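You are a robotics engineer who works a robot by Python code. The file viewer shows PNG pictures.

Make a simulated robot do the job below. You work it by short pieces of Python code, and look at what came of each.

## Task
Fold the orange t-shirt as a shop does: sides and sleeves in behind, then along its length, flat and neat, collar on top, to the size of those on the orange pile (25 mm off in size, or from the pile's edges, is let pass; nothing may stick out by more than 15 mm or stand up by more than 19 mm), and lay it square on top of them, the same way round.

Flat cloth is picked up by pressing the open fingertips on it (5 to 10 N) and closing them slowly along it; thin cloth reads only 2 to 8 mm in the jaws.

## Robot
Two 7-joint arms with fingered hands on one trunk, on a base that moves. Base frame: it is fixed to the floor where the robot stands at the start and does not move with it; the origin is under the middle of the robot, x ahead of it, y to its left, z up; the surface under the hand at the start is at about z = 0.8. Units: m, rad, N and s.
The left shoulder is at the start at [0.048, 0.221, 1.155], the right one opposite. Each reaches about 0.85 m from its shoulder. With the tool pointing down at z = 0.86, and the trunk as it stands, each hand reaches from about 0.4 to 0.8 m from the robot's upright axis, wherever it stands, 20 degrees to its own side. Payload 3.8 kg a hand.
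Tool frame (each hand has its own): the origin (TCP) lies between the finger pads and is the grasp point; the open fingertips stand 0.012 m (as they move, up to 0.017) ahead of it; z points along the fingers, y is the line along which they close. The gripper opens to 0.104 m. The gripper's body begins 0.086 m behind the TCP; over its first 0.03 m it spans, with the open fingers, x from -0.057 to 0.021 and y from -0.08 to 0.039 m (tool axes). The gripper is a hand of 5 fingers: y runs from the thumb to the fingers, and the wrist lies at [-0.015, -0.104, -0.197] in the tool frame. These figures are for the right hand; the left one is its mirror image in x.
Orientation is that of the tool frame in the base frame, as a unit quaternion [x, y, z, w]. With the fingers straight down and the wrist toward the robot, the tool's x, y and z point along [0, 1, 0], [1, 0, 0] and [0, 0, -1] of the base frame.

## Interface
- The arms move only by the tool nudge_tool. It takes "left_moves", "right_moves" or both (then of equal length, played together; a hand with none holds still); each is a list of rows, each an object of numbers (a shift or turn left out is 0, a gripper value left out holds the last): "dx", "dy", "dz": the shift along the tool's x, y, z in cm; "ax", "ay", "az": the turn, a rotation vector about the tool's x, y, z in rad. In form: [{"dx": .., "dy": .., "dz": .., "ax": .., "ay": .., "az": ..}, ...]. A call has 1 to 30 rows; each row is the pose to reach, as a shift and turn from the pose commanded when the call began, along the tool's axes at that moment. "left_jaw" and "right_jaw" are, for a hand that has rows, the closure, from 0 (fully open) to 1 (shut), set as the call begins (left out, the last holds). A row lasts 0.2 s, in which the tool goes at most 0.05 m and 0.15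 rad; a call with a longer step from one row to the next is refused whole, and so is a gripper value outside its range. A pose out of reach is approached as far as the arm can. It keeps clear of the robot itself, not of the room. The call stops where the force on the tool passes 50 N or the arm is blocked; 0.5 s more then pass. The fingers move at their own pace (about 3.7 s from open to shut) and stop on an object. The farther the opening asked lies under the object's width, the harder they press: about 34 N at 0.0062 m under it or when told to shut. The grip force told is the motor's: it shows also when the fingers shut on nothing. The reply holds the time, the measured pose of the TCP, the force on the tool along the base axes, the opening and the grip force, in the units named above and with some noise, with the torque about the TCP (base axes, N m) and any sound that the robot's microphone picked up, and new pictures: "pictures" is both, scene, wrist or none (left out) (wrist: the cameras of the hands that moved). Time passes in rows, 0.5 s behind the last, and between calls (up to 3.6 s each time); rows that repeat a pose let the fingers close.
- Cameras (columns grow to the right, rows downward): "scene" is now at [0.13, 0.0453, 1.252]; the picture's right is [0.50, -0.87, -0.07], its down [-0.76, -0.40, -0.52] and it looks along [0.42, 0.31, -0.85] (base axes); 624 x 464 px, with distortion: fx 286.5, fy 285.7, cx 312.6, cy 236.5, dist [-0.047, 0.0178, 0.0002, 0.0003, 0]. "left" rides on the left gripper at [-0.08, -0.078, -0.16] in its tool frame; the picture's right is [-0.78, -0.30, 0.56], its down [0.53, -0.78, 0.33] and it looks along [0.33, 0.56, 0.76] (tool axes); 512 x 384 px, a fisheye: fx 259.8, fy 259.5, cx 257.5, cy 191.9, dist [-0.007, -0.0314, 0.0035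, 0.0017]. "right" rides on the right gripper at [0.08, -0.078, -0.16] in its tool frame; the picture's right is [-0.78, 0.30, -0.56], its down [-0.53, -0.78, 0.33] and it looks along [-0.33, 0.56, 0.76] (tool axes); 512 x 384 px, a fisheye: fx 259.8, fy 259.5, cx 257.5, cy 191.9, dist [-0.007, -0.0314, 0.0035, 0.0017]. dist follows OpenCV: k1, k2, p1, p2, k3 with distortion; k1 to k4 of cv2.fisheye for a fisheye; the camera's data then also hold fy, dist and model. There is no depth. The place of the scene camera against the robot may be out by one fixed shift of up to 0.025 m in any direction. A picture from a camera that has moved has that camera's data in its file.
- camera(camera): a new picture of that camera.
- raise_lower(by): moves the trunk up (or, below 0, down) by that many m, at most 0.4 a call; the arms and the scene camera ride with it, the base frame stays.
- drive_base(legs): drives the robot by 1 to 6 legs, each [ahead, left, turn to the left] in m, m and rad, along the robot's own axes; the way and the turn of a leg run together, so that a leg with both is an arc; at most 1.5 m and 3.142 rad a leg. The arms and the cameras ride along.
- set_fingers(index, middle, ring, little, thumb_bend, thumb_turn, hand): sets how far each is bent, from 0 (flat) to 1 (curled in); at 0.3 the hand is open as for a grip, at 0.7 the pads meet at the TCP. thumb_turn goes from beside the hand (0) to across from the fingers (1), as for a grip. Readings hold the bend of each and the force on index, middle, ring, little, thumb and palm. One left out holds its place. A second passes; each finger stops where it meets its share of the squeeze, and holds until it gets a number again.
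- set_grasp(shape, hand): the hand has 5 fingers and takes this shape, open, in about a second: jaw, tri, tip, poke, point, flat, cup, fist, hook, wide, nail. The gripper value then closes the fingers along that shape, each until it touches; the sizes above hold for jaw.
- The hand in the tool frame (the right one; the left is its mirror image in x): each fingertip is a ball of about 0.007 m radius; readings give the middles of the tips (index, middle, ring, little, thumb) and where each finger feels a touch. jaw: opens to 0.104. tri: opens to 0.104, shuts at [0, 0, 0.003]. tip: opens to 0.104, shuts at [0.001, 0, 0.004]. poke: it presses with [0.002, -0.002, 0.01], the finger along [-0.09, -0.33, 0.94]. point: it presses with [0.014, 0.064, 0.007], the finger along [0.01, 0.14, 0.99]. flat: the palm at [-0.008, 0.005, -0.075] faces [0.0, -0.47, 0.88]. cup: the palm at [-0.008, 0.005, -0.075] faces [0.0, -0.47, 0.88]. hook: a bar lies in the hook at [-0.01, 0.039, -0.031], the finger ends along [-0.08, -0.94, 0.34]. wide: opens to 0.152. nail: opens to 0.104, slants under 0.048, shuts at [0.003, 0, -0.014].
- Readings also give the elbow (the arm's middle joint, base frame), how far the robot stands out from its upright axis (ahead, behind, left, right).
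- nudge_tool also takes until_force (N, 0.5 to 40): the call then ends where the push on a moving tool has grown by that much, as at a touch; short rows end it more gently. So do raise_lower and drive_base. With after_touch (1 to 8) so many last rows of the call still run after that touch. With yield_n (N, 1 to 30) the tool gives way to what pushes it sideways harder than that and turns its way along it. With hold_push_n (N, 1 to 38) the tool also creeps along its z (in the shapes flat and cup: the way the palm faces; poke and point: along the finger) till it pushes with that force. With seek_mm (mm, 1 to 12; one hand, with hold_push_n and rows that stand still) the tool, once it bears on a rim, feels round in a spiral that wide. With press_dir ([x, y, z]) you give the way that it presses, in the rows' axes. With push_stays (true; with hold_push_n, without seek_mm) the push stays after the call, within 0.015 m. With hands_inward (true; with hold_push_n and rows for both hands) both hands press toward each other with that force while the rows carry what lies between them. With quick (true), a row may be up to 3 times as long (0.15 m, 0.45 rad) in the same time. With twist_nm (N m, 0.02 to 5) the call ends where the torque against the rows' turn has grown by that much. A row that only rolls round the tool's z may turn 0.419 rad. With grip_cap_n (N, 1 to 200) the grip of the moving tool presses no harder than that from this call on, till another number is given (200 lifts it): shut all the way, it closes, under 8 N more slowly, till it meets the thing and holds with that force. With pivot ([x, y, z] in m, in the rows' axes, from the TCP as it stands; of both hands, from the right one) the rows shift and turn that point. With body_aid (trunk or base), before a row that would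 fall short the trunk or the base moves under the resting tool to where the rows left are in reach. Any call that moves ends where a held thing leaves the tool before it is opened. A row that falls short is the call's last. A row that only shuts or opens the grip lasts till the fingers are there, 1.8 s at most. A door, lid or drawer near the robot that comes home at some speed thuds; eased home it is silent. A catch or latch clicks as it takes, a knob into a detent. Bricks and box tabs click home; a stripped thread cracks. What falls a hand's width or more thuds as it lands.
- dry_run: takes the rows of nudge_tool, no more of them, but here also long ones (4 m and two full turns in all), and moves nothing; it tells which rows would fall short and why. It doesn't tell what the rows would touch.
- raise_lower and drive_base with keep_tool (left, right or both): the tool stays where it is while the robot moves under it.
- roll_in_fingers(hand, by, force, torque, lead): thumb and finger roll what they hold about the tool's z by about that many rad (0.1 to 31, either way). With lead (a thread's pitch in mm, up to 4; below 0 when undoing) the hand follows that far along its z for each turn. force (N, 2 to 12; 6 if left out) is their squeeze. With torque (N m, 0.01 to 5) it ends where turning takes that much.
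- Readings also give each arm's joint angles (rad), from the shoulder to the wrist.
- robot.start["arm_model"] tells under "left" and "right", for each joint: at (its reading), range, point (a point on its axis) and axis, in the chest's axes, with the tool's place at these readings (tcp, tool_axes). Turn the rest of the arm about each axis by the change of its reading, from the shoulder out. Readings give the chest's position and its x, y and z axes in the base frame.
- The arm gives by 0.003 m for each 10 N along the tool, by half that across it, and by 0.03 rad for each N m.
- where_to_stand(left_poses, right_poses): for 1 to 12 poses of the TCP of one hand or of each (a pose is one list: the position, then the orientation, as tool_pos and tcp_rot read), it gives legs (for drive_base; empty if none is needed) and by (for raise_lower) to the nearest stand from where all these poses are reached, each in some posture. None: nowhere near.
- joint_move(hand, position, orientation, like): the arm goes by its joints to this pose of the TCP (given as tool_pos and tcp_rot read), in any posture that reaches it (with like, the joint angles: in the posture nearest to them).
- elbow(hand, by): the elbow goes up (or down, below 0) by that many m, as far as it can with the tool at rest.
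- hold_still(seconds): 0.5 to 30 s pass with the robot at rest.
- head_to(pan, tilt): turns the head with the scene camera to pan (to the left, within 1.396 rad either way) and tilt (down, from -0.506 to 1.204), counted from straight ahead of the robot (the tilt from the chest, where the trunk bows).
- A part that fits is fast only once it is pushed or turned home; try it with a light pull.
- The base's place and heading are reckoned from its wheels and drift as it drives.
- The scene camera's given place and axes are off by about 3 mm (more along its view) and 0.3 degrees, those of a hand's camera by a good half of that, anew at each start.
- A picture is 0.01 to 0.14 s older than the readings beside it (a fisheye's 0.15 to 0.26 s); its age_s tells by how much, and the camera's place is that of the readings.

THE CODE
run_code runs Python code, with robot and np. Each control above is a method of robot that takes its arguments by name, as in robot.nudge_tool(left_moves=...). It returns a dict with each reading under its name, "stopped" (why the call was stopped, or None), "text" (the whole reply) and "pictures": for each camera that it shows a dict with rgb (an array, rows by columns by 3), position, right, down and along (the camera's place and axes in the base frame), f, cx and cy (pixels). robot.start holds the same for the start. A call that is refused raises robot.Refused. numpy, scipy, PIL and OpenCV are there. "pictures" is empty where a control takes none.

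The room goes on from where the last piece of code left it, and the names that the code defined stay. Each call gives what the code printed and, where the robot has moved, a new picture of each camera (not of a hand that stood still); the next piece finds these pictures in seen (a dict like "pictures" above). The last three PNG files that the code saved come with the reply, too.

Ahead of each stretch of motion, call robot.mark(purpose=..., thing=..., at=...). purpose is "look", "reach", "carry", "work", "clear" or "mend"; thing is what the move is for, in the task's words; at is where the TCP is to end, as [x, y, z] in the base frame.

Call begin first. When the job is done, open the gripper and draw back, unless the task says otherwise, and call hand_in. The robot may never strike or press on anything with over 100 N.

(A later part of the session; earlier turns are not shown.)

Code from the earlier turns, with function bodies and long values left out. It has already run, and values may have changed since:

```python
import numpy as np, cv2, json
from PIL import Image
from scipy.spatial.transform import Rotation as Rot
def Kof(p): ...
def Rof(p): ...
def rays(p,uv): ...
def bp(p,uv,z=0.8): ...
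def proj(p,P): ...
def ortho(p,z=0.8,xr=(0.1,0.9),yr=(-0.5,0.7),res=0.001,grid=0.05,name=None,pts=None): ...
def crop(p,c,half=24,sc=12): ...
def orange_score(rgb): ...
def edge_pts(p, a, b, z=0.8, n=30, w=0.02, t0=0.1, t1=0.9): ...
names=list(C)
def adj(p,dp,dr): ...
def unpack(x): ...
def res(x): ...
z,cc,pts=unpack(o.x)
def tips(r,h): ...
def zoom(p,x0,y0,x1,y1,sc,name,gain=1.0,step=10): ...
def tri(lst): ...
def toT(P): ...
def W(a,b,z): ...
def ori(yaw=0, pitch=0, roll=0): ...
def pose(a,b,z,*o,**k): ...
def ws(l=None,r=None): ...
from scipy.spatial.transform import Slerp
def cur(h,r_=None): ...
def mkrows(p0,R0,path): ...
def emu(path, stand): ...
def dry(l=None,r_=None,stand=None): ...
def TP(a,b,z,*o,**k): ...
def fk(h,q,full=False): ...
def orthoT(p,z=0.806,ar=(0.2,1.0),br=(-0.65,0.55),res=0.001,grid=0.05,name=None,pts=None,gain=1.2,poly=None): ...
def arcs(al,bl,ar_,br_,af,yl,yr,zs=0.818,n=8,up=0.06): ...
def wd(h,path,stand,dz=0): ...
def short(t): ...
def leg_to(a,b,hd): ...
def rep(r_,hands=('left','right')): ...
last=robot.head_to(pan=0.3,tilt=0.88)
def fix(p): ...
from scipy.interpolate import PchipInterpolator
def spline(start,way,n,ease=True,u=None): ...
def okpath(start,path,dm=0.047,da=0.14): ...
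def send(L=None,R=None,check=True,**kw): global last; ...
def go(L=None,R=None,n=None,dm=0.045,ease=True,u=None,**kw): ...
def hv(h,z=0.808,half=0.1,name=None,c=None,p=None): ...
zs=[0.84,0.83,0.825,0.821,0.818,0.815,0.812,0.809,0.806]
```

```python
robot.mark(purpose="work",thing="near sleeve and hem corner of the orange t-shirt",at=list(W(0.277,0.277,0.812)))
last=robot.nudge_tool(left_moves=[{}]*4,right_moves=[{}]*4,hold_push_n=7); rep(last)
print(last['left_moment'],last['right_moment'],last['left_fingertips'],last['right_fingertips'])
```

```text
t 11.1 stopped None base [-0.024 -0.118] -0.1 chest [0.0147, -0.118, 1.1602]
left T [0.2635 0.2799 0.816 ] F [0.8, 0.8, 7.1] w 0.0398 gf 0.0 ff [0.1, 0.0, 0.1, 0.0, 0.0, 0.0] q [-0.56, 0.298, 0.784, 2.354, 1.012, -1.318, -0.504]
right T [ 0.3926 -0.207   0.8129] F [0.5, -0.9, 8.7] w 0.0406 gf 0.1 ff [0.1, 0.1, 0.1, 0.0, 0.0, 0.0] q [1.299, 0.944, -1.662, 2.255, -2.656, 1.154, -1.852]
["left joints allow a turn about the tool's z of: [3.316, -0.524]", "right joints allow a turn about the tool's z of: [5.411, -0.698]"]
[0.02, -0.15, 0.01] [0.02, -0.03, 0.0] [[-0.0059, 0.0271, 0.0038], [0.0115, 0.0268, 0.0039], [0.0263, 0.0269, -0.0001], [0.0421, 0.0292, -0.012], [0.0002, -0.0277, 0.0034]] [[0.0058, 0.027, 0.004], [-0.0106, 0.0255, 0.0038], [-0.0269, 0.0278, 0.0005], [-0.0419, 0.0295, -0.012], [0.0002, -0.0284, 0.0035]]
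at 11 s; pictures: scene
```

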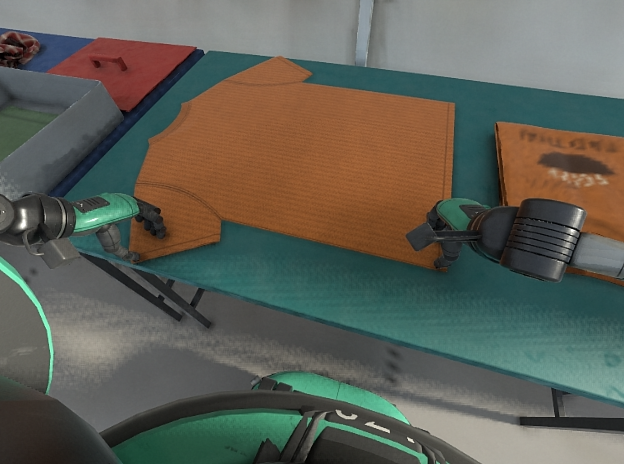

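```python
def pinchrows(shift,n=7,hold=2,ax=0):
    return [dict(dy=shift*100*min(1,(i+1)/n),ax=ax) for i in range(n+hold)]
last=robot.nudge_tool(left_moves=pinchrows(0.018,ax=-0.008),right_moves=pinchrows(0.018),left_jaw=1,right_jaw=1,hold_push_n=7,pictures='both'); rep(last)
print(last['left_moment'],last['right_moment'],last['left_fingertips'],last['right_fingertips'])
def two(name='w.png',gain=1.5,pics=None):
    pics=pics or last['pictures']
    ims=[]
    for h in ('left','right'):
        if h not in pics: continue
        im=pics[h]['rgb'][140:350,150:360]
        ims.append(np.clip(cv2.resize(im,None,fx=3,fy=3,interpolation=cv2.INTER_CUBIC).astype(np.float32)*gain,0,255).astype(np.uint8))
    Image.fromarray(np.hstack(ims)).save(name)
two()
```

```text
t 13.5 stopped None base [-0.024 -0.118] -0.1 chest [0.0148, -0.1181, 1.16]
left T [0.2801 0.2756 0.8157] F [-0.5, -0.7, 6.4] w 0.0 gf 33.7 ff [0.1, 0.0, 0.1, 0.1, 0.0, 0.1] q [-0.513, 0.333, 0.738, 2.335, 0.977, -1.321, -0.463]
right T [ 0.409  -0.2026  0.8138] F [0.8, -0.9, 6.4] w 0.0 gf 34.1 ff [0.1, 0.0, 0.1, 0.0, 0.0, 0.0] q [1.314, 0.908, -1.648, 2.197, -2.618, 1.143, -1.878]
["left joints allow a turn about the tool's z of: [3.316, -1.222]", "right joints allow a turn about the tool's z of: [5.411, -0.698]"]
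[-0.03, 0.09, -0.01] [-0.06, 0.11, 0.05] [[-0.0064, 0.0029, 0.0041], [0.0124, 0.0006, 0.004], [0.0279, 0.0005, 0.0016], [0.0432, 0.0016, -0.0118], [0.0016, -0.0086, 0.0043]] [[0.0075, 0.0018, 0.0038], [-0.0114, 0.0056, 0.0042], [-0.0281, -0.0001, 0.0004], [-0.0421, 0.0015, -0.0116], [0.0001, -0.0117, 0.004]]
at 14 s; pictures: scene, right, left, w.png
```

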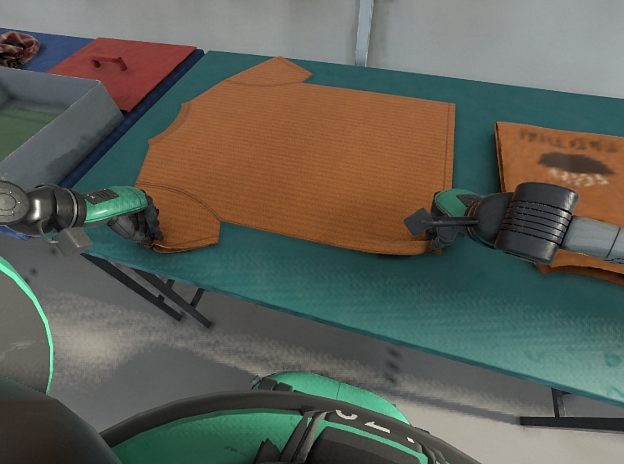

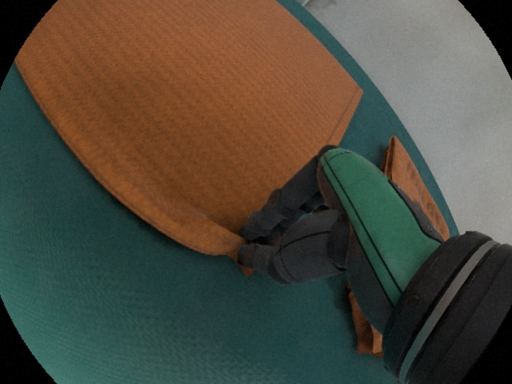

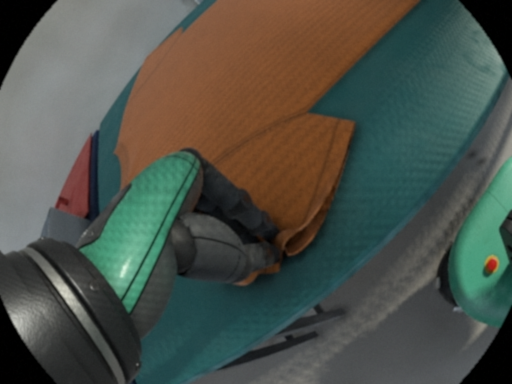

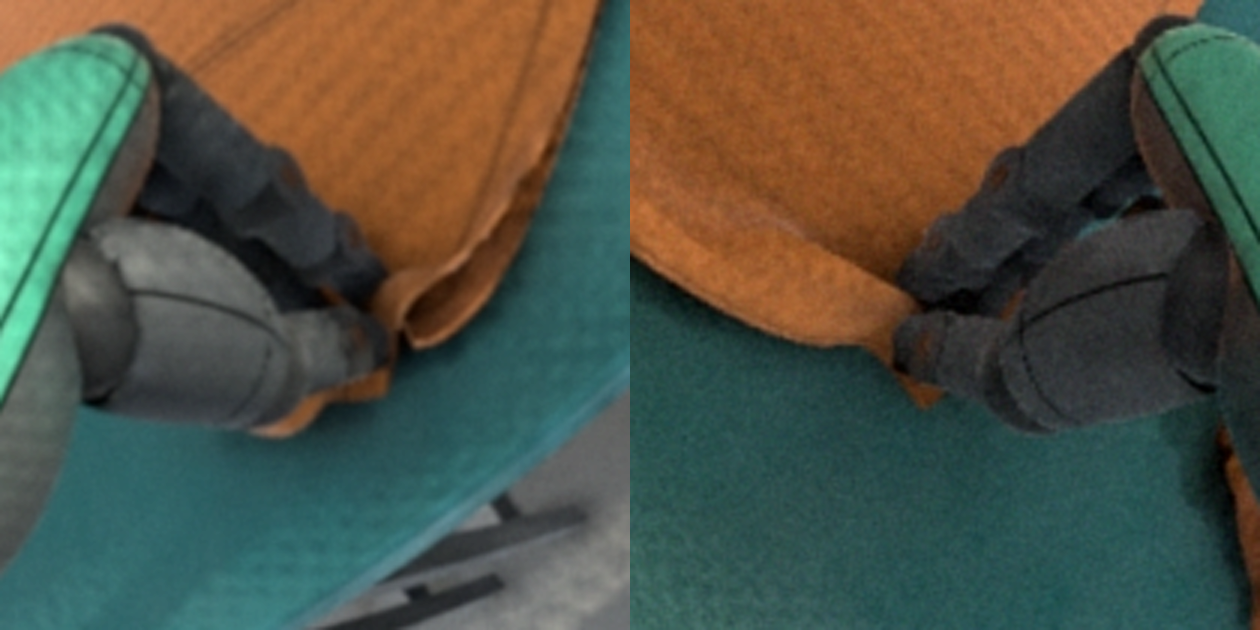

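```python
robot.mark(purpose="work",thing="near side and sleeve of the orange t-shirt",at=list(W(0.6375,0.2756,0.83)))
def arcpt(a0,a1,b0,b1,z0,z1,H,t,y0,y1,p0,p1):
    c=0.5-0.5*np.cos(np.pi*t)
    return TP(a0+(a1-a0)*c,b0+(b1-b0)*c,z0+(z1-z0)*c+H*np.sin(np.pi*t),y0+(y1-y0)*c,p0+(p1-p0)*c)
AL=lambda t:arcpt(0.280,0.6375,0.2756,0.278,0.816,0.83,0.158,t,-13,10,0,-12)
AR=lambda t:arcpt(0.409,0.510,-0.2026,-0.205,0.814,0.828,0.043,t,15,-10,0,-22)
ts=np.linspace(0,1,23)[1:]
print(short(dry([AL(t) for t in ts],[AR(t) for t in ts])))
ts=[0.02,0.055,0.1,0.15,0.2,0.25,0.3,0.35,0.4,0.45,0.5,0.54,0.57]
send([AL(t) for t in ts],[AR(t) for t in ts],pictures='both')
```

```text
every row is in reach
t 16.8 stopped None base [-0.024 -0.118] -0.1 chest [0.0157, -0.1171, 1.1598]
left T [0.4984 0.2783 0.9759] F [-0.3, -0.3, -0.3] w 0.0 gf 33.9 ff [0.1, 0.0, 0.0, 0.0, 0.1, 0.0] q [0.691, 1.005, -0.155, 1.765, 0.988, -1.592, 0.267]
right T [ 0.4704 -0.2033  0.861 ] F [0.2, 0.2, 0.0] w 0.0 gf 34.2 ff [0.1, 0.0, 0.1, 0.1, 0.0, 0.0] q [1.452, 0.705, -1.506, 1.866, -2.164, 1.381, -1.939]
["left joints allow a turn about the tool's z of: [1.745, -2.618]", "right joints allow a turn about the tool's z of: [2.443, -0.698]"]
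at 17 s; pictures: scene, right, left
```

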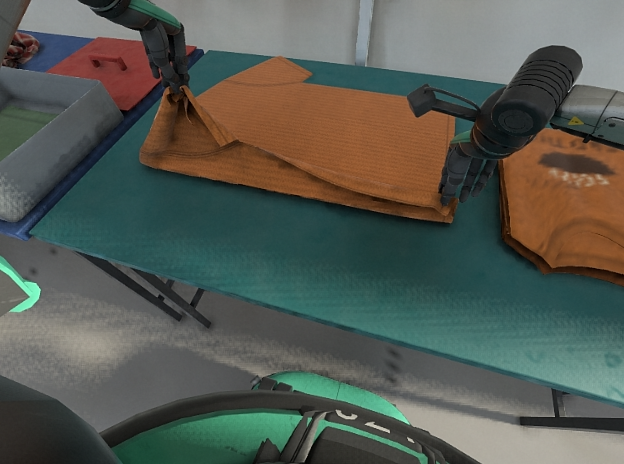

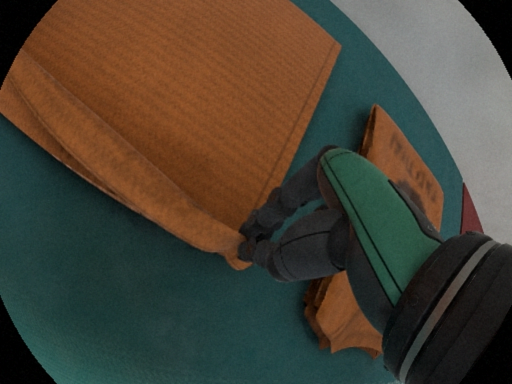

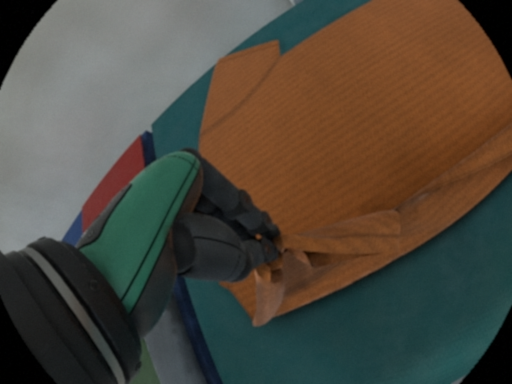

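```python
zoom(last['pictures']['scene'],120,60,480,250,3.5,'z1.png',1.3,20)
orthoT(fix(last['pictures']['scene']),z=0.808,name='o2.png',poly=[toT(pts[n])-[0.004,0] for n in names]);
```

```text
at 17 s; pictures: z1.png, o2.png
```

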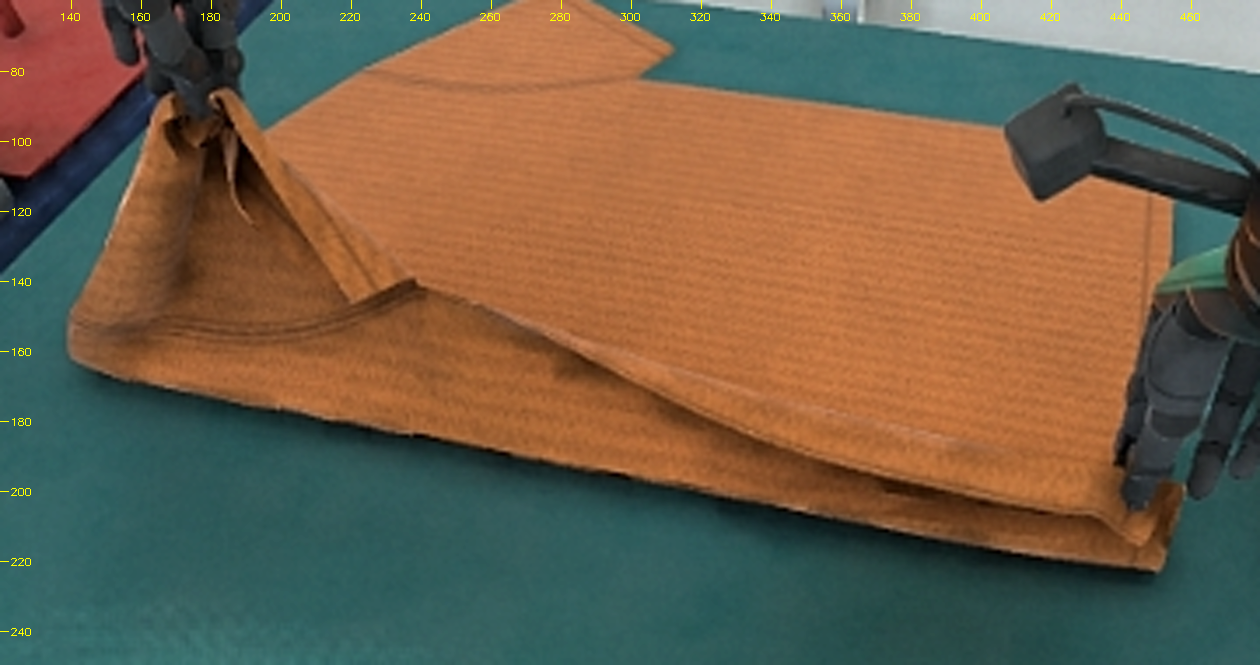

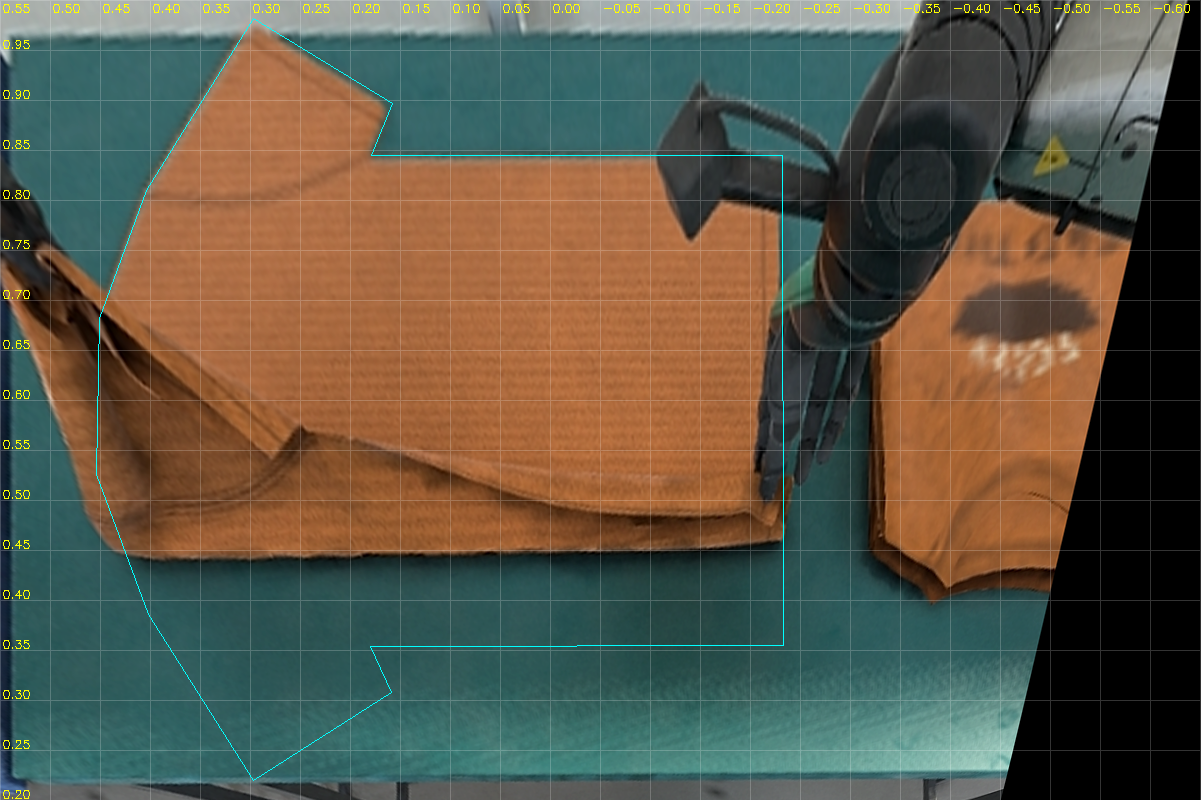

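```python
ts=[0.61,0.66,0.71,0.76,0.81,0.86,0.9,0.94,0.97,0.985]
send([AL(t) for t in ts],[AR(t) for t in ts],pictures='both')
zoom(last['pictures']['scene'],120,60,480,250,3.5,'z1.png',1.3,20)
orthoT(fix(last['pictures']['scene']),z=0.808,name='o2.png',poly=[toT(pts[n])-[0.004,0] for n in names]);
```

```text
t 19.5 stopped None base [-0.024 -0.118] -0.1 chest [0.0159, -0.1171, 1.1598]
left T [0.6377 0.2787 0.8368] F [0.0, 0.3, 0.1] w 0.0 gf 33.8 ff [0.1, 0.0, 0.0, 0.1, 0.0, 0.1] q [1.101, 0.56, -0.489, 0.855, 0.665, -1.265, 0.131]
right T [ 0.5108 -0.2048  0.83  ] F [0.4, 0.2, 0.2] w 0.0 gf 34.0 ff [0.0, 0.0, 0.1, 0.1, 0.0, 0.1] q [1.421, 0.564, -1.487, 1.532, -2.047, 1.382, -1.965]
["left joints allow a turn about the tool's z of: [0.524, -1.047]", "right joints allow a turn about the tool's z of: [1.396, -0.698]"]
at 19 s; pictures: scene, right, left, z1.png, o2.png
```

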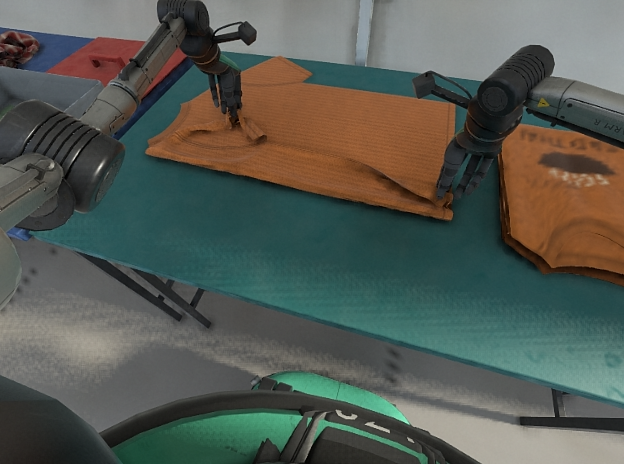

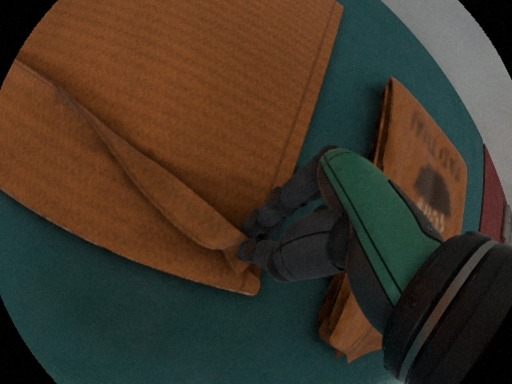

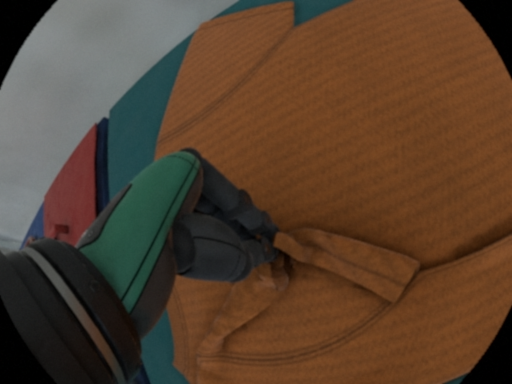

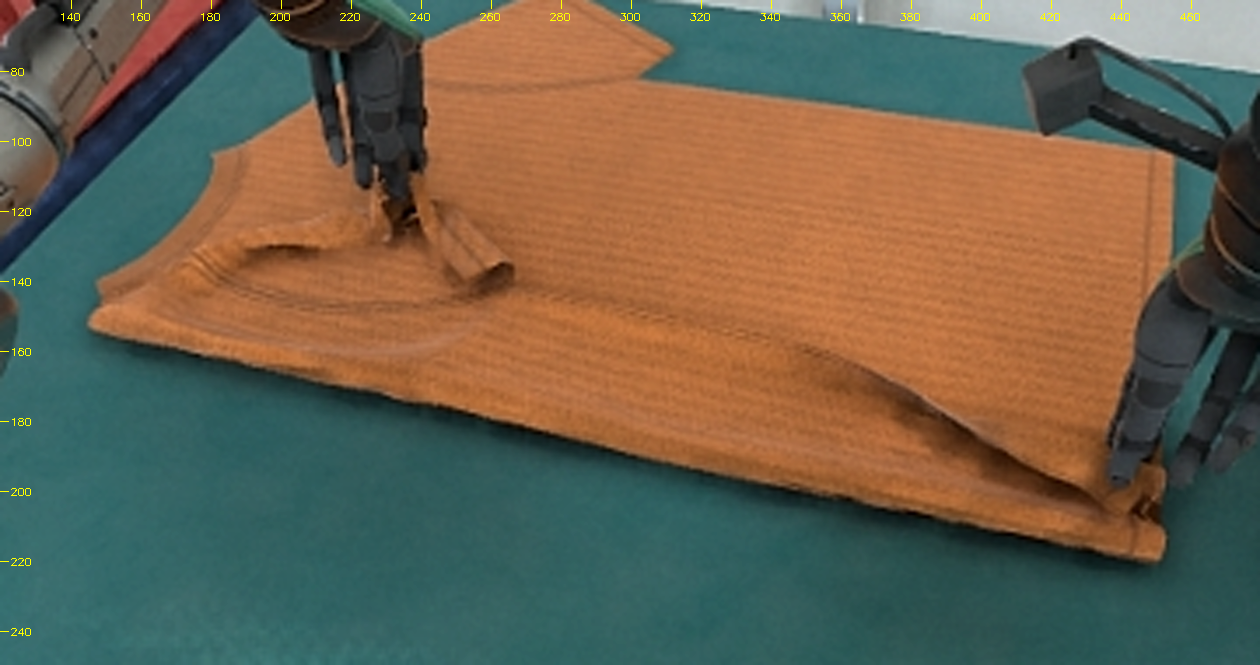

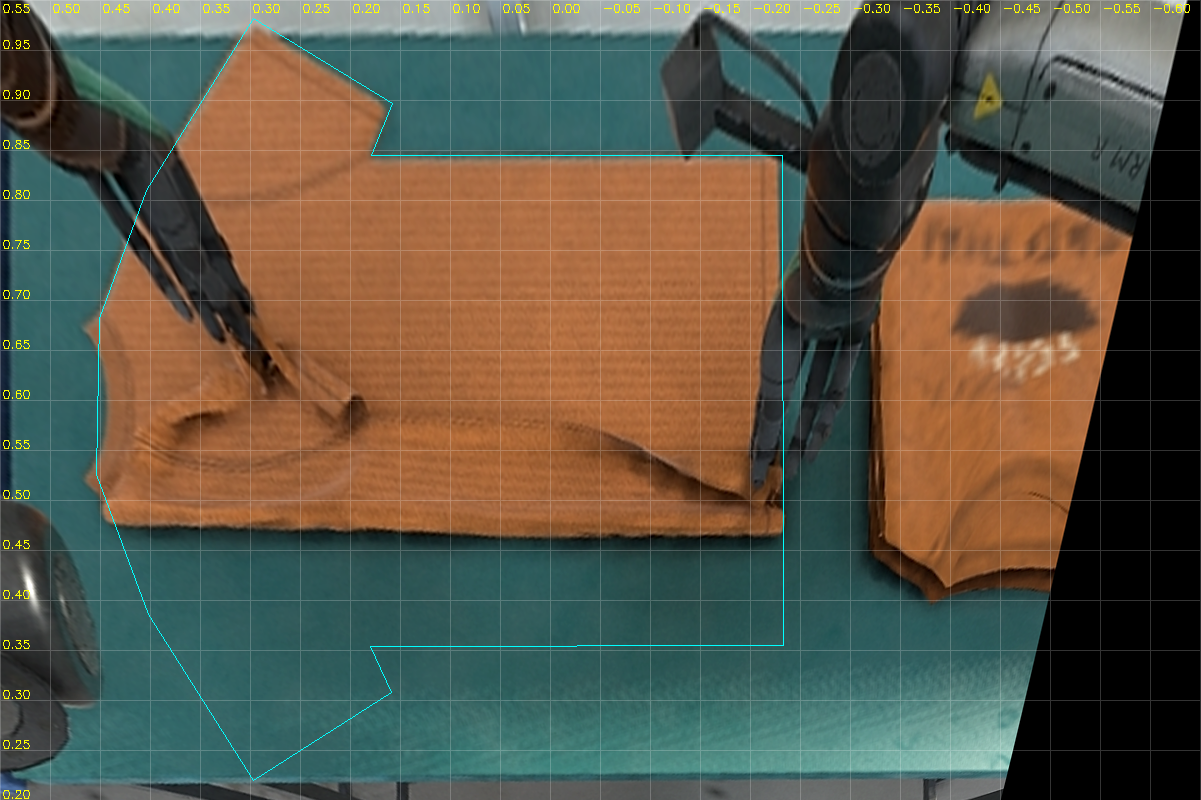

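```python
robot.mark(purpose="clear",thing="near side and sleeve of the orange t-shirt",at=list(W(0.71,0.28,0.9)))
L=[TP(0.639,0.278,0.834,10,-10),TP(0.644,0.278,0.833,9,-7),TP(0.651,0.278,0.833,8,-4),TP(0.660,0.278,0.833,7,-1),TP(0.671,0.278,0.833,6,2),TP(0.683,0.278,0.834,5,5),TP(0.695,0.278,0.836,4,8),TP(0.706,0.278,0.842,3,11),TP(0.712,0.278,0.857,2,13),TP(0.712,0.278,0.88,1,15),TP(0.70,0.278,0.91,0,15),TP(0.69,0.278,0.93,0,15)]
R_=[TP(0.511,-0.205,0.829,-10,-20),TP(0.515,-0.205,0.829,-9,-17),TP(0.522,-0.205,0.829,-8,-13),TP(0.531,-0.205,0.829,-7,-9),TP(0.542,-0.205,0.829,-6,-5),TP(0.554,-0.205,0.829,-5,-2),TP(0.566,-0.205,0.831,-4,0),TP(0.578,-0.205,0.838,-3,0),TP(0.588,-0.205,0.855,-2,0),TP(0.596,-0.205,0.88,-1,0),TP(0.603,-0.207,0.91,0,0),TP(0.608,-0.21,0.93,0,0)]
send(L,R_,left_jaw=0.615,right_jaw=0.615,pictures='both')
zoom(last['pictures']['scene'],120,60,480,250,3.5,'z1.png',1.3,20)
orthoT(fix(last['pictures']['scene']),z=0.808,name='o2.png',poly=[toT(pts[n])-[0.004,0] for n in names]);
```

```text
t 22.4 stopped None base [-0.024 -0.118] -0.1 chest [0.0159, -0.1171, 1.1598]
left T [0.6889 0.2777 0.9304] F [0.5, 0.1, -0.4] w 0.0404 gf 0.2 ff [0.0, 0.0, 0.1, 0.0, 0.0, 0.0] q [0.976, 0.67, -0.372, 1.166, 0.737, -0.965, 0.016]
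right T [ 0.6074 -0.2095  0.9297] F [-0.2, -0.7, -0.1] w 0.0402 gf 0.0 ff [0.0, 0.1, 0.0, 0.1, 0.1, 0.0] q [1.58, 0.56, -1.478, 1.494, -2.211, 1.225, -2.129]
["left joints allow a turn about the tool's z of: [0.873, -1.571]", "right joints allow a turn about the tool's z of: [1.571, -0.524]"]
at 22 s; pictures: scene, right, left, z1.png, o2.png
```

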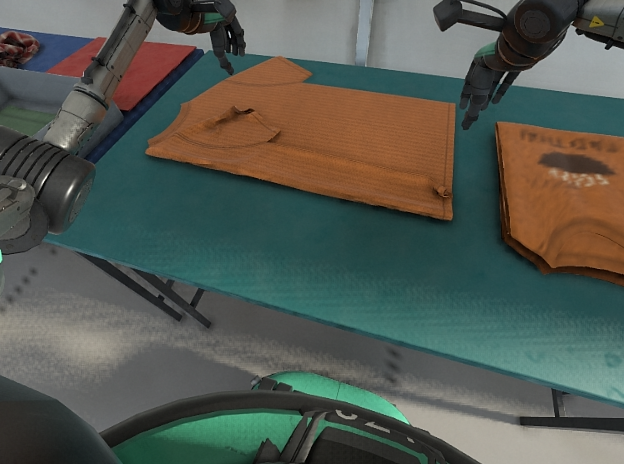

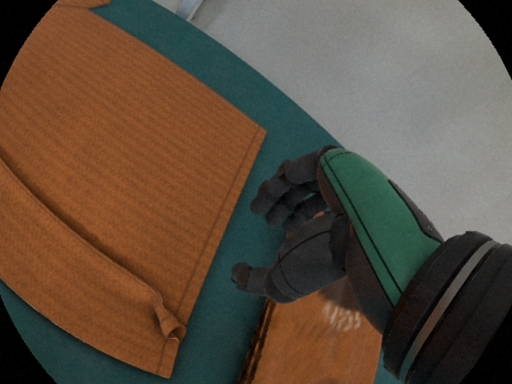

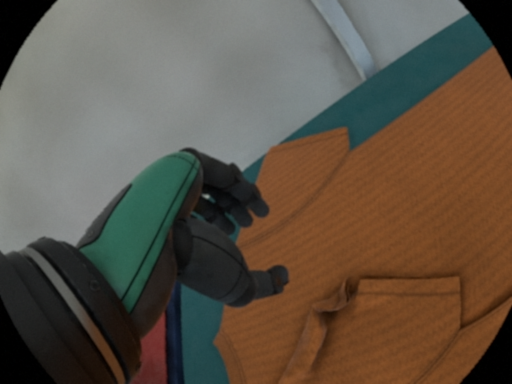

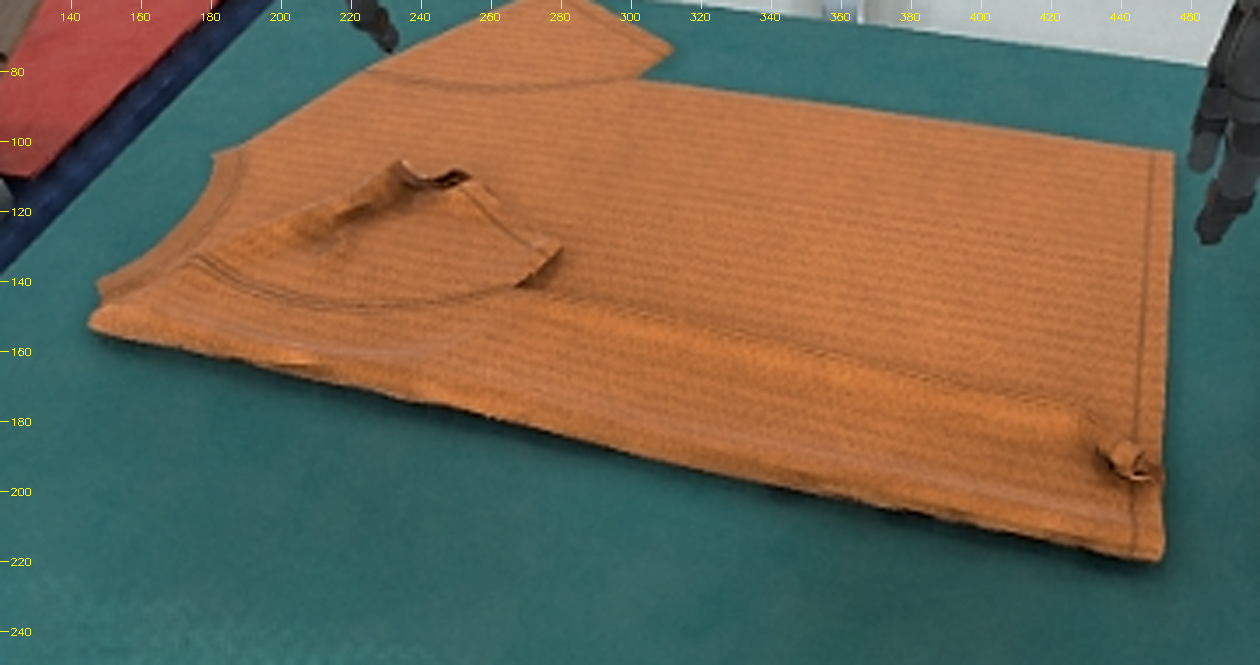

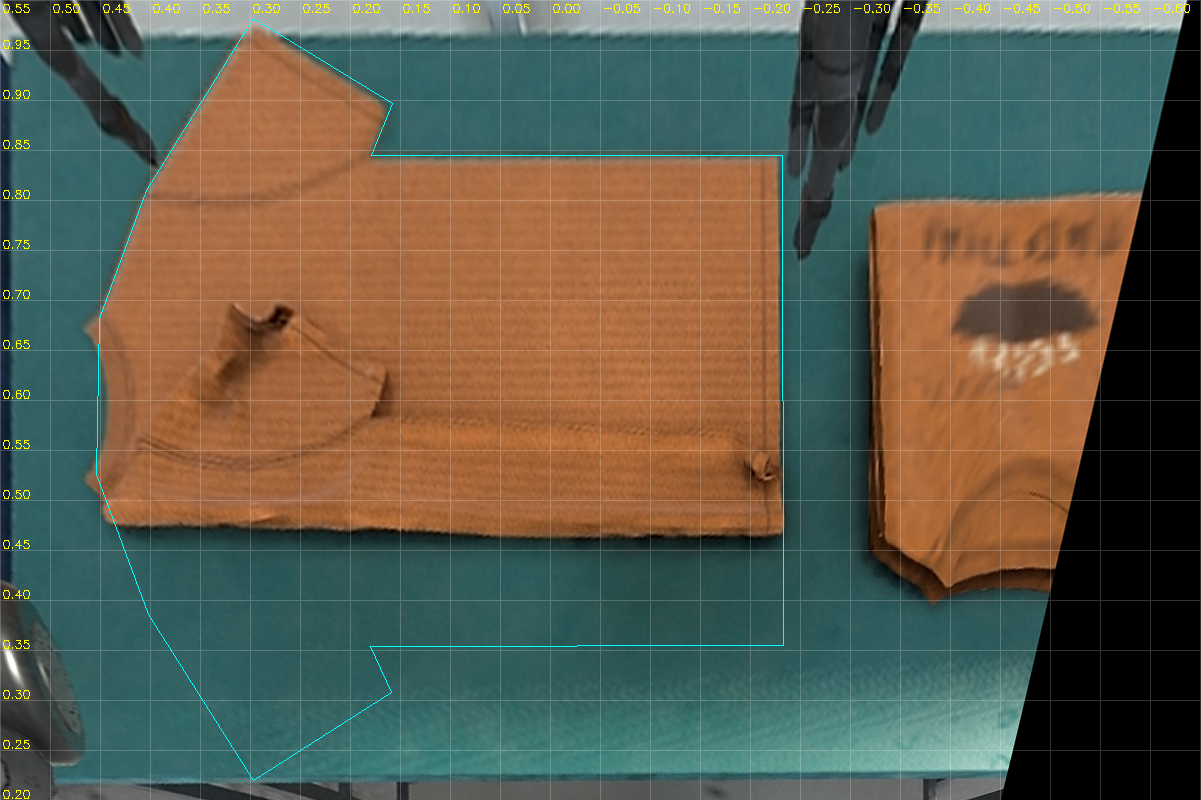

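```python
pl=robot.camera(camera='left')['pictures']['left']; pr=robot.camera(camera='right')['pictures']['right']
zoom(pl,270,250,410,384,6,'z1.png',1.8,20)
zoom(pr,120,270,230,384,7,'z2.png',1.8,20)
```

```text
at 22 s; pictures: z1.png, z2.png
```

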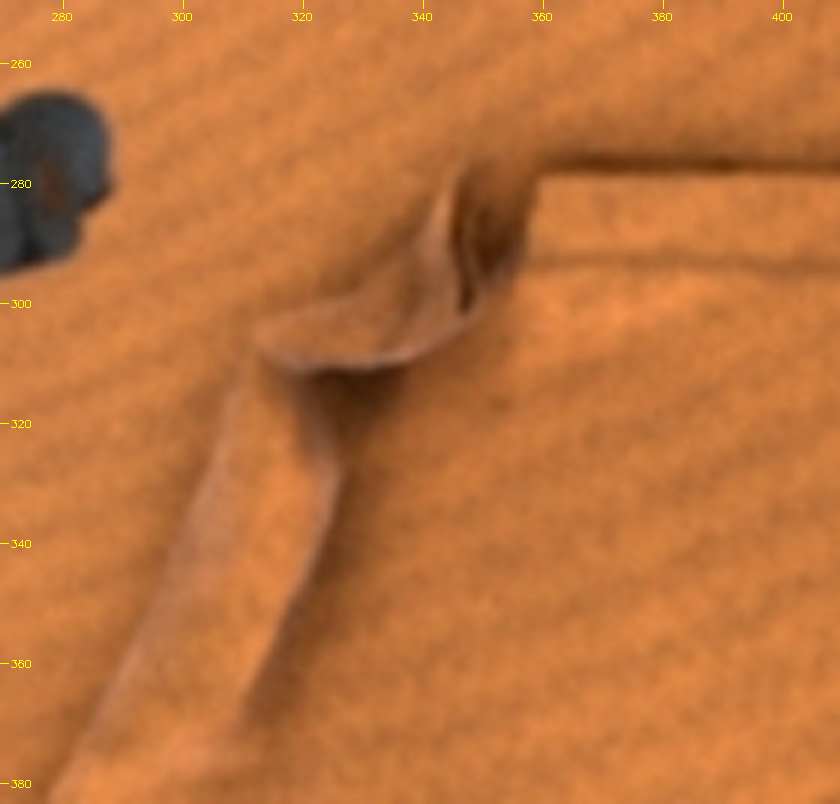

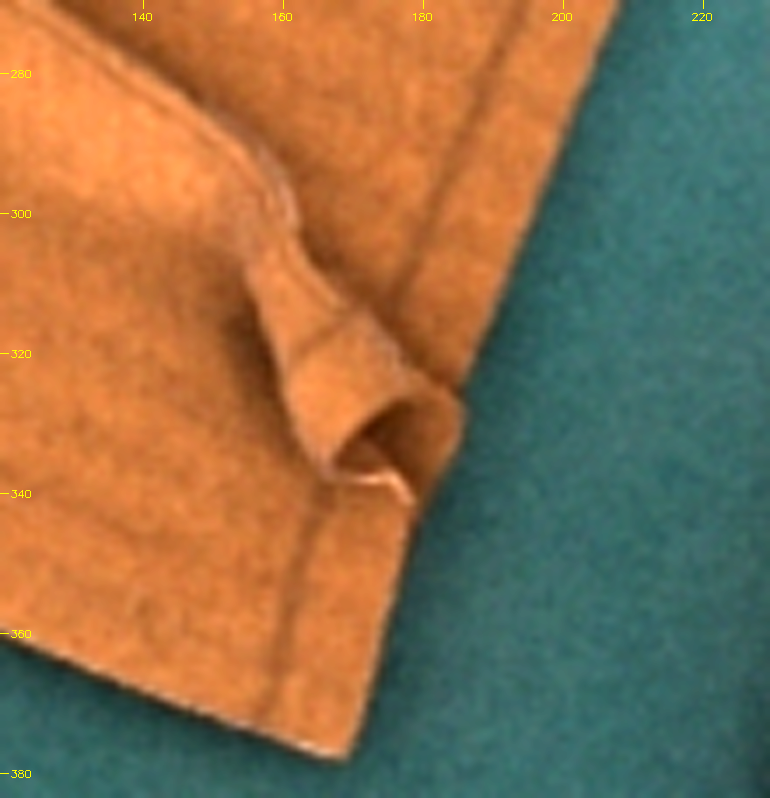

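```python
robot.mark(purpose="mend",thing="curled sleeve tip and hem corner of the orange t-shirt",at=list(W(0.615,0.292,0.82)))
go([TP(0.64,0.288,0.88,3,7),TP(0.615,0.292,0.842,5,3)],[TP(0.53,-0.211,0.89,-2,2),TP(0.499,-0.211,0.842,-5,3)],n=7,left_jaw=0.93,right_jaw=0.93,pictures='both')
two(gain=1.8)
Image.fromarray(np.hstack([hv('left',z=0.815,p=last['pictures']['left']),hv('right',z=0.815,p=last['pictures']['right'])])).save('h.png')
```

```text
t 24.3 stopped None base [-0.024 -0.118] -0.1 chest [0.0158, -0.1171, 1.1601]
left T [0.6156 0.2916 0.8416] F [0.3, -0.2, -0.2] w 0.007 gf 0.0 ff [0.0, 0.1, 0.1, 0.0, 0.0, 0.0] q [0.757, 0.771, -0.377, 1.307, 0.738, -1.054, 0.18]
right T [ 0.4998 -0.2106  0.8416] F [0.2, 0.0, 0.0] w 0.0085 gf 0.0 ff [0.0, 0.1, 0.0, 0.1, 0.1, 0.0] q [1.403, 0.738, -1.6, 1.943, -2.562, 1.3, -1.677]
["left joints allow a turn about the tool's z of: [1.047, -1.745]", "right joints allow a turn about the tool's z of: [5.236, -0.873]"]
Traceback (most recent call last):
  File "code22", line 5, in <module>
    Image.fromarray(np.hstack([hv('left',z=0.815,p=last['pictures']['left']),hv('right',z=0.815,p=last['pictures']['right'])])).save('h.png')
                    ~~~~~~~~~^^^^^^^^^^^^^^^^^^^^^^^^^^^^^^^^^^^^^^^^^^^^^^^^^^^^^^^^^^^^^^^^^^^^^^^^^^^^^^^^^^^^^^^^^^^^^^^^^
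ValueError: all the input array dimensions except for the concatenation axis must match exactly, but along dimension 0, the array at index 0 has size 600 and the array at index 1 has size 601
at 24 s; pictures: scene, right, left, w.png
```

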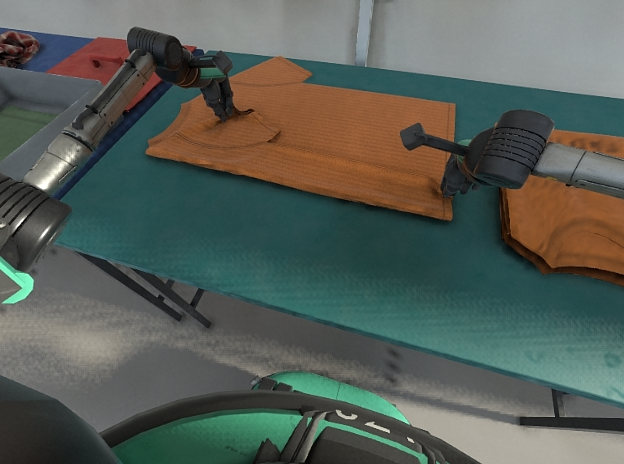

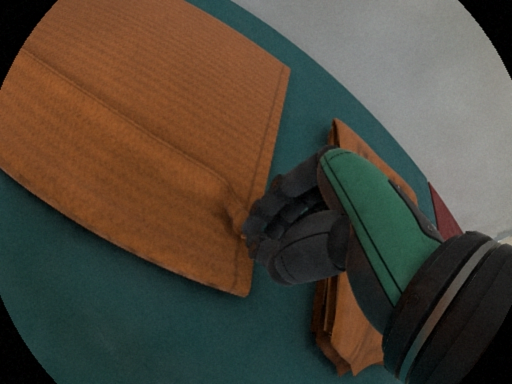

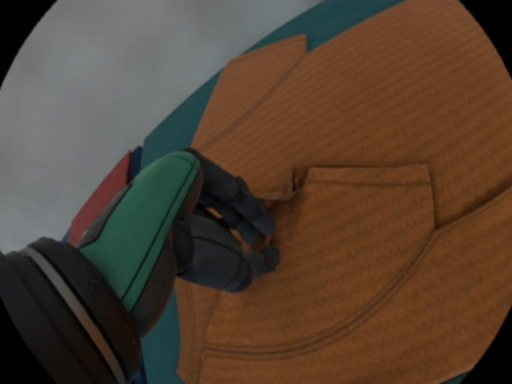

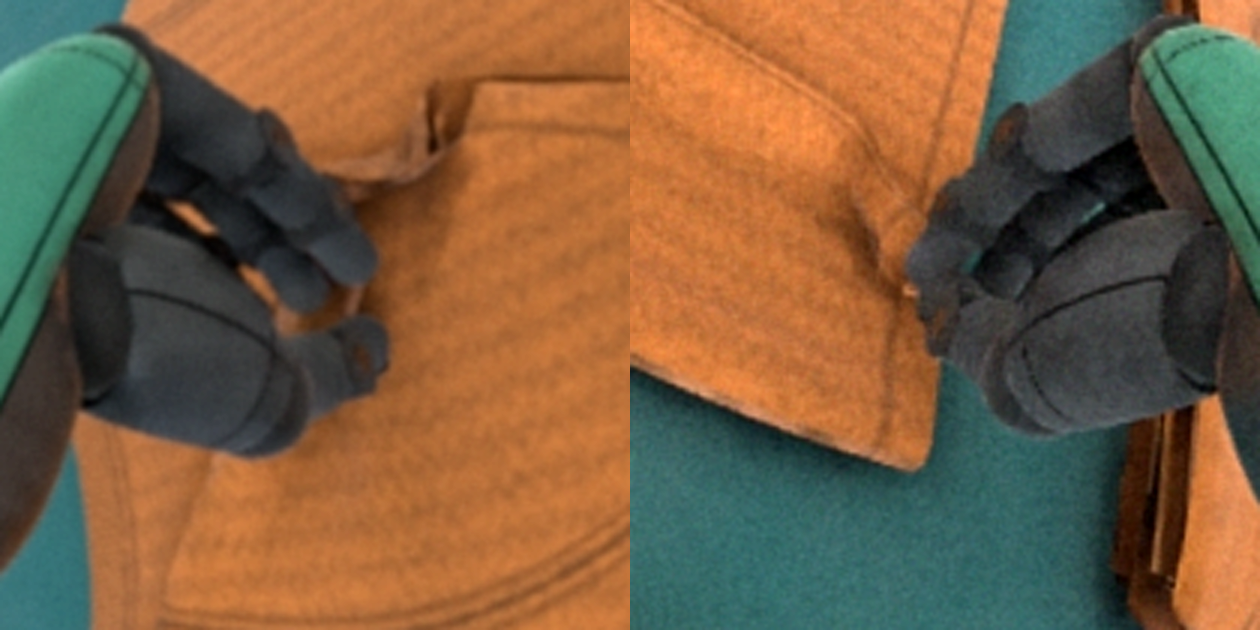

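```python
def hv(h,z=0.808,half=0.1,name=None,c=None,p=None):
    p=p or seen[h]; T=toT(tips(last,h)); c=c if c is not None else toT(cur(h)[0])
    return orthoT(p,z=z,ar=(c[0]-half,c[0]+half),br=(c[1]-half,c[1]+half),res=half/300,grid=0.02,pts=T,name=name,gain=1.5)[:600,:600]
def triT(lst):
    X,e=tri(lst); return np.r_[toT(X),X[2]].round(4),e
l2=seen['left'];r2=seen['right']
for a,b in [((347,276),(294.3,167.3)),((359,279),(308.3,167.3)),((347,301),(294.3,190.7)),((461,276),(429,164)),((338,309),(286,201))]: print(triT([(pl,a),(l2,b)]))
for a,b in [((161,323),(233.3,222.7)),((168,337),(242.7,236)),((160,295),(227,183)),((170,378),(247,297)),((267,131),(291,68))]: print(triT([(pr,a),(r2,b)]))
Image.fromarray(np.hstack([hv('left',z=0.815),hv('right',z=0.815)])).save('h.png')
```

```text
(array([0.687 , 0.259 , 0.8083]), [0.0007, 0.0007])
(array([0.6751, 0.2462, 0.813 ]), [0.0002, 0.0002])
(array([0.6574, 0.2649, 0.8175]), [0.0003, 0.0003])
(array([0.62  , 0.1543, 0.8131]), [0.0006, 0.0006])
(array([0.6552, 0.2775, 0.8127]), [0.0008, 0.0008])
(array([ 0.5215, -0.2031,  0.812 ]), [0.0008, 0.0008])
(array([ 0.5106, -0.2131,  0.8181]), [0.0001, 0.0001])
(array([ 0.5494, -0.1859,  0.8201]), [0.0015, 0.0015])
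(array([ 0.4636, -0.2348,  0.8102]), [0.0002, 0.0002])
(array([ 0.8549, -0.2304,  0.8033]), [0.0004, 0.0004])
at 24 s; pictures: h.png
```

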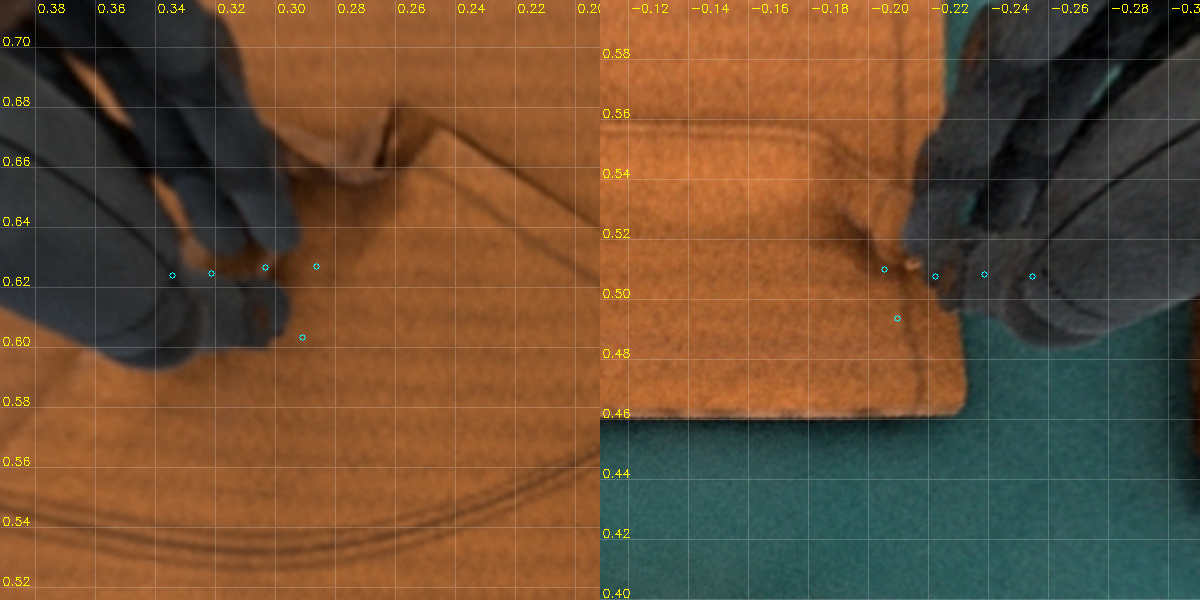

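```python
zs=[0.834,0.828,0.824,0.821,0.818,0.815,0.812]
send([TP(0.617,0.28,z_,5,3) for z_ in zs],[TP(0.497,-0.211,z_-0.002,-5,3) for z_ in zs],until_force=2.5)
last=robot.nudge_tool(left_moves=[{}]*3,right_moves=[{}]*3,hold_push_n=3.5); rep(last)
print(last['left_moment'],last['right_moment'])
```

```text
t 26.6 stopped stopped in row 7 (right hand): the force on the tool changed by as much as was asked; the commanded pose now lies on the row's line, as far along as the tool got base [-0.024 -0.118] -0.1 chest [0.0154, -0.1173, 1.1601]
left T [0.6173 0.2795 0.8183] F [0.1, 0.4, 0.7] w 0.0071 gf 0.1 ff [0.1, 0.1, 0.0, 0.0, 0.1, 0.0] q [0.738, 0.737, -0.394, 1.288, 0.693, -1.016, 0.209]
right T [ 0.4974 -0.2113  0.817 ] F [0.4, 0.0, 1.8] w 0.0062 gf 0.0 ff [0.0, 0.0, 0.1, 0.0, 0.0, 0.0] q [1.367, 0.724, -1.628, 1.916, -2.62, 1.274, -1.651]
["left joints allow a turn about the tool's z of: [1.047, -1.745]", "right joints allow a turn about the tool's z of: [5.236, -0.873]", "stopped in row 7 (right hand): the force on the tool changed by as much as was asked; the commanded pose now lies on the row's line, as far along as the tool got"]
t 27.7 stopped None base [-0.024 -0.118] -0.1 chest [0.0155, -0.1175, 1.1601]
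left T [0.6178 0.2795 0.8174] F [-0.3, 0.2, 3.2] w 0.0076 gf 0.1 ff [0.0, 0.0, 0.0, 0.0, 0.1, 0.0] q [0.738, 0.735, -0.396, 1.285, 0.693, -1.012, 0.209]
right T [ 0.4973 -0.2115  0.8153] F [0.7, 0.2, 0.5] w 0.0082 gf 11.2 ff [0.0, 0.0, 0.0, 0.0, 0.0, 0.0] q [1.363, 0.723, -1.63, 1.915, -2.621, 1.272, -1.651]
["left joints allow a turn about the tool's z of: [1.047, -1.745]", "right joints allow a turn about the tool's z of: [5.236, -0.873]"]
[0.0, 0.01, 0.0] [0.0, 0.04, 0.04]
at 28 s; pictures: scene, right, left
```

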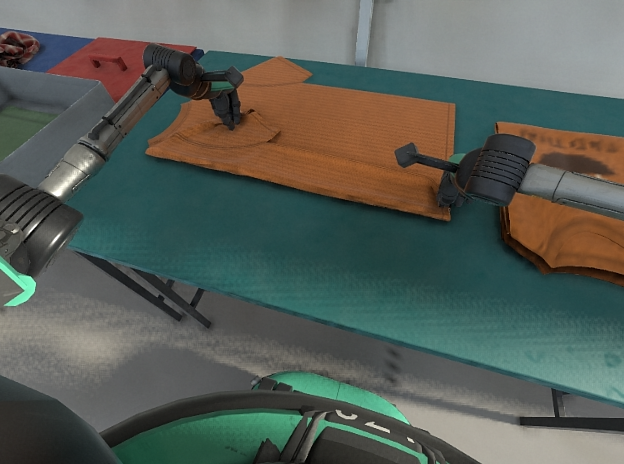

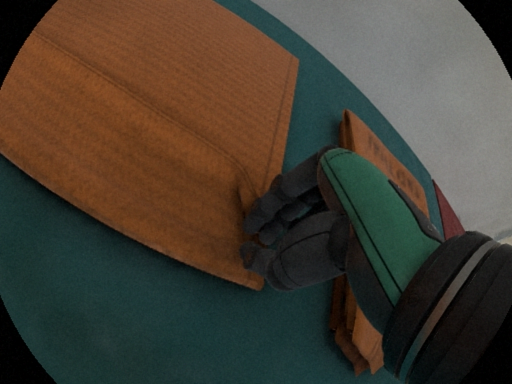

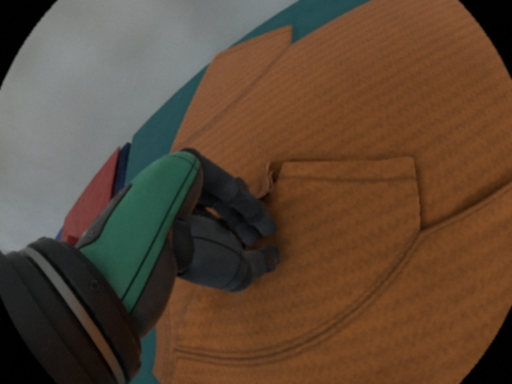

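```python
last=robot.nudge_tool(left_moves=pinchrows(0.034,12,0),right_moves=pinchrows(0.026,9,3),left_jaw=0.28,right_jaw=0.42,hold_push_n=3.5,pictures='both'); rep(last)
print(last['left_moment'],last['right_moment'])
two(gain=1.8)
```

```text
t 30.8 stopped None base [-0.024 -0.118] -0.1 chest [0.0149, -0.1179, 1.1603]
left T [0.6506 0.2825 0.8174] F [-1.3, -0.9, 2.8] w 0.0366 gf 0.6 ff [0.0, 0.0, 0.1, 0.1, 0.0, 0.1] q [0.881, 0.644, -0.433, 1.07, 0.684, -0.977, 0.12]
right T [ 0.5234 -0.2139  0.8165] F [-0.2, -0.2, 3.9] w 0.0634 gf 0.0 ff [0.1, 0.0, 0.1, 0.0, 0.0, 0.1] q [1.379, 0.686, -1.62, 1.813, -2.585, 1.23, -1.705]
["left joints allow a turn about the tool's z of: [0.698, -1.396]", "right joints allow a turn about the tool's z of: [2.618, -0.873]"]
[-0.04, 0.09, 0.01] [0.01, 0.24, 0.03]
at 31 s; pictures: scene, right, left, w.png
```

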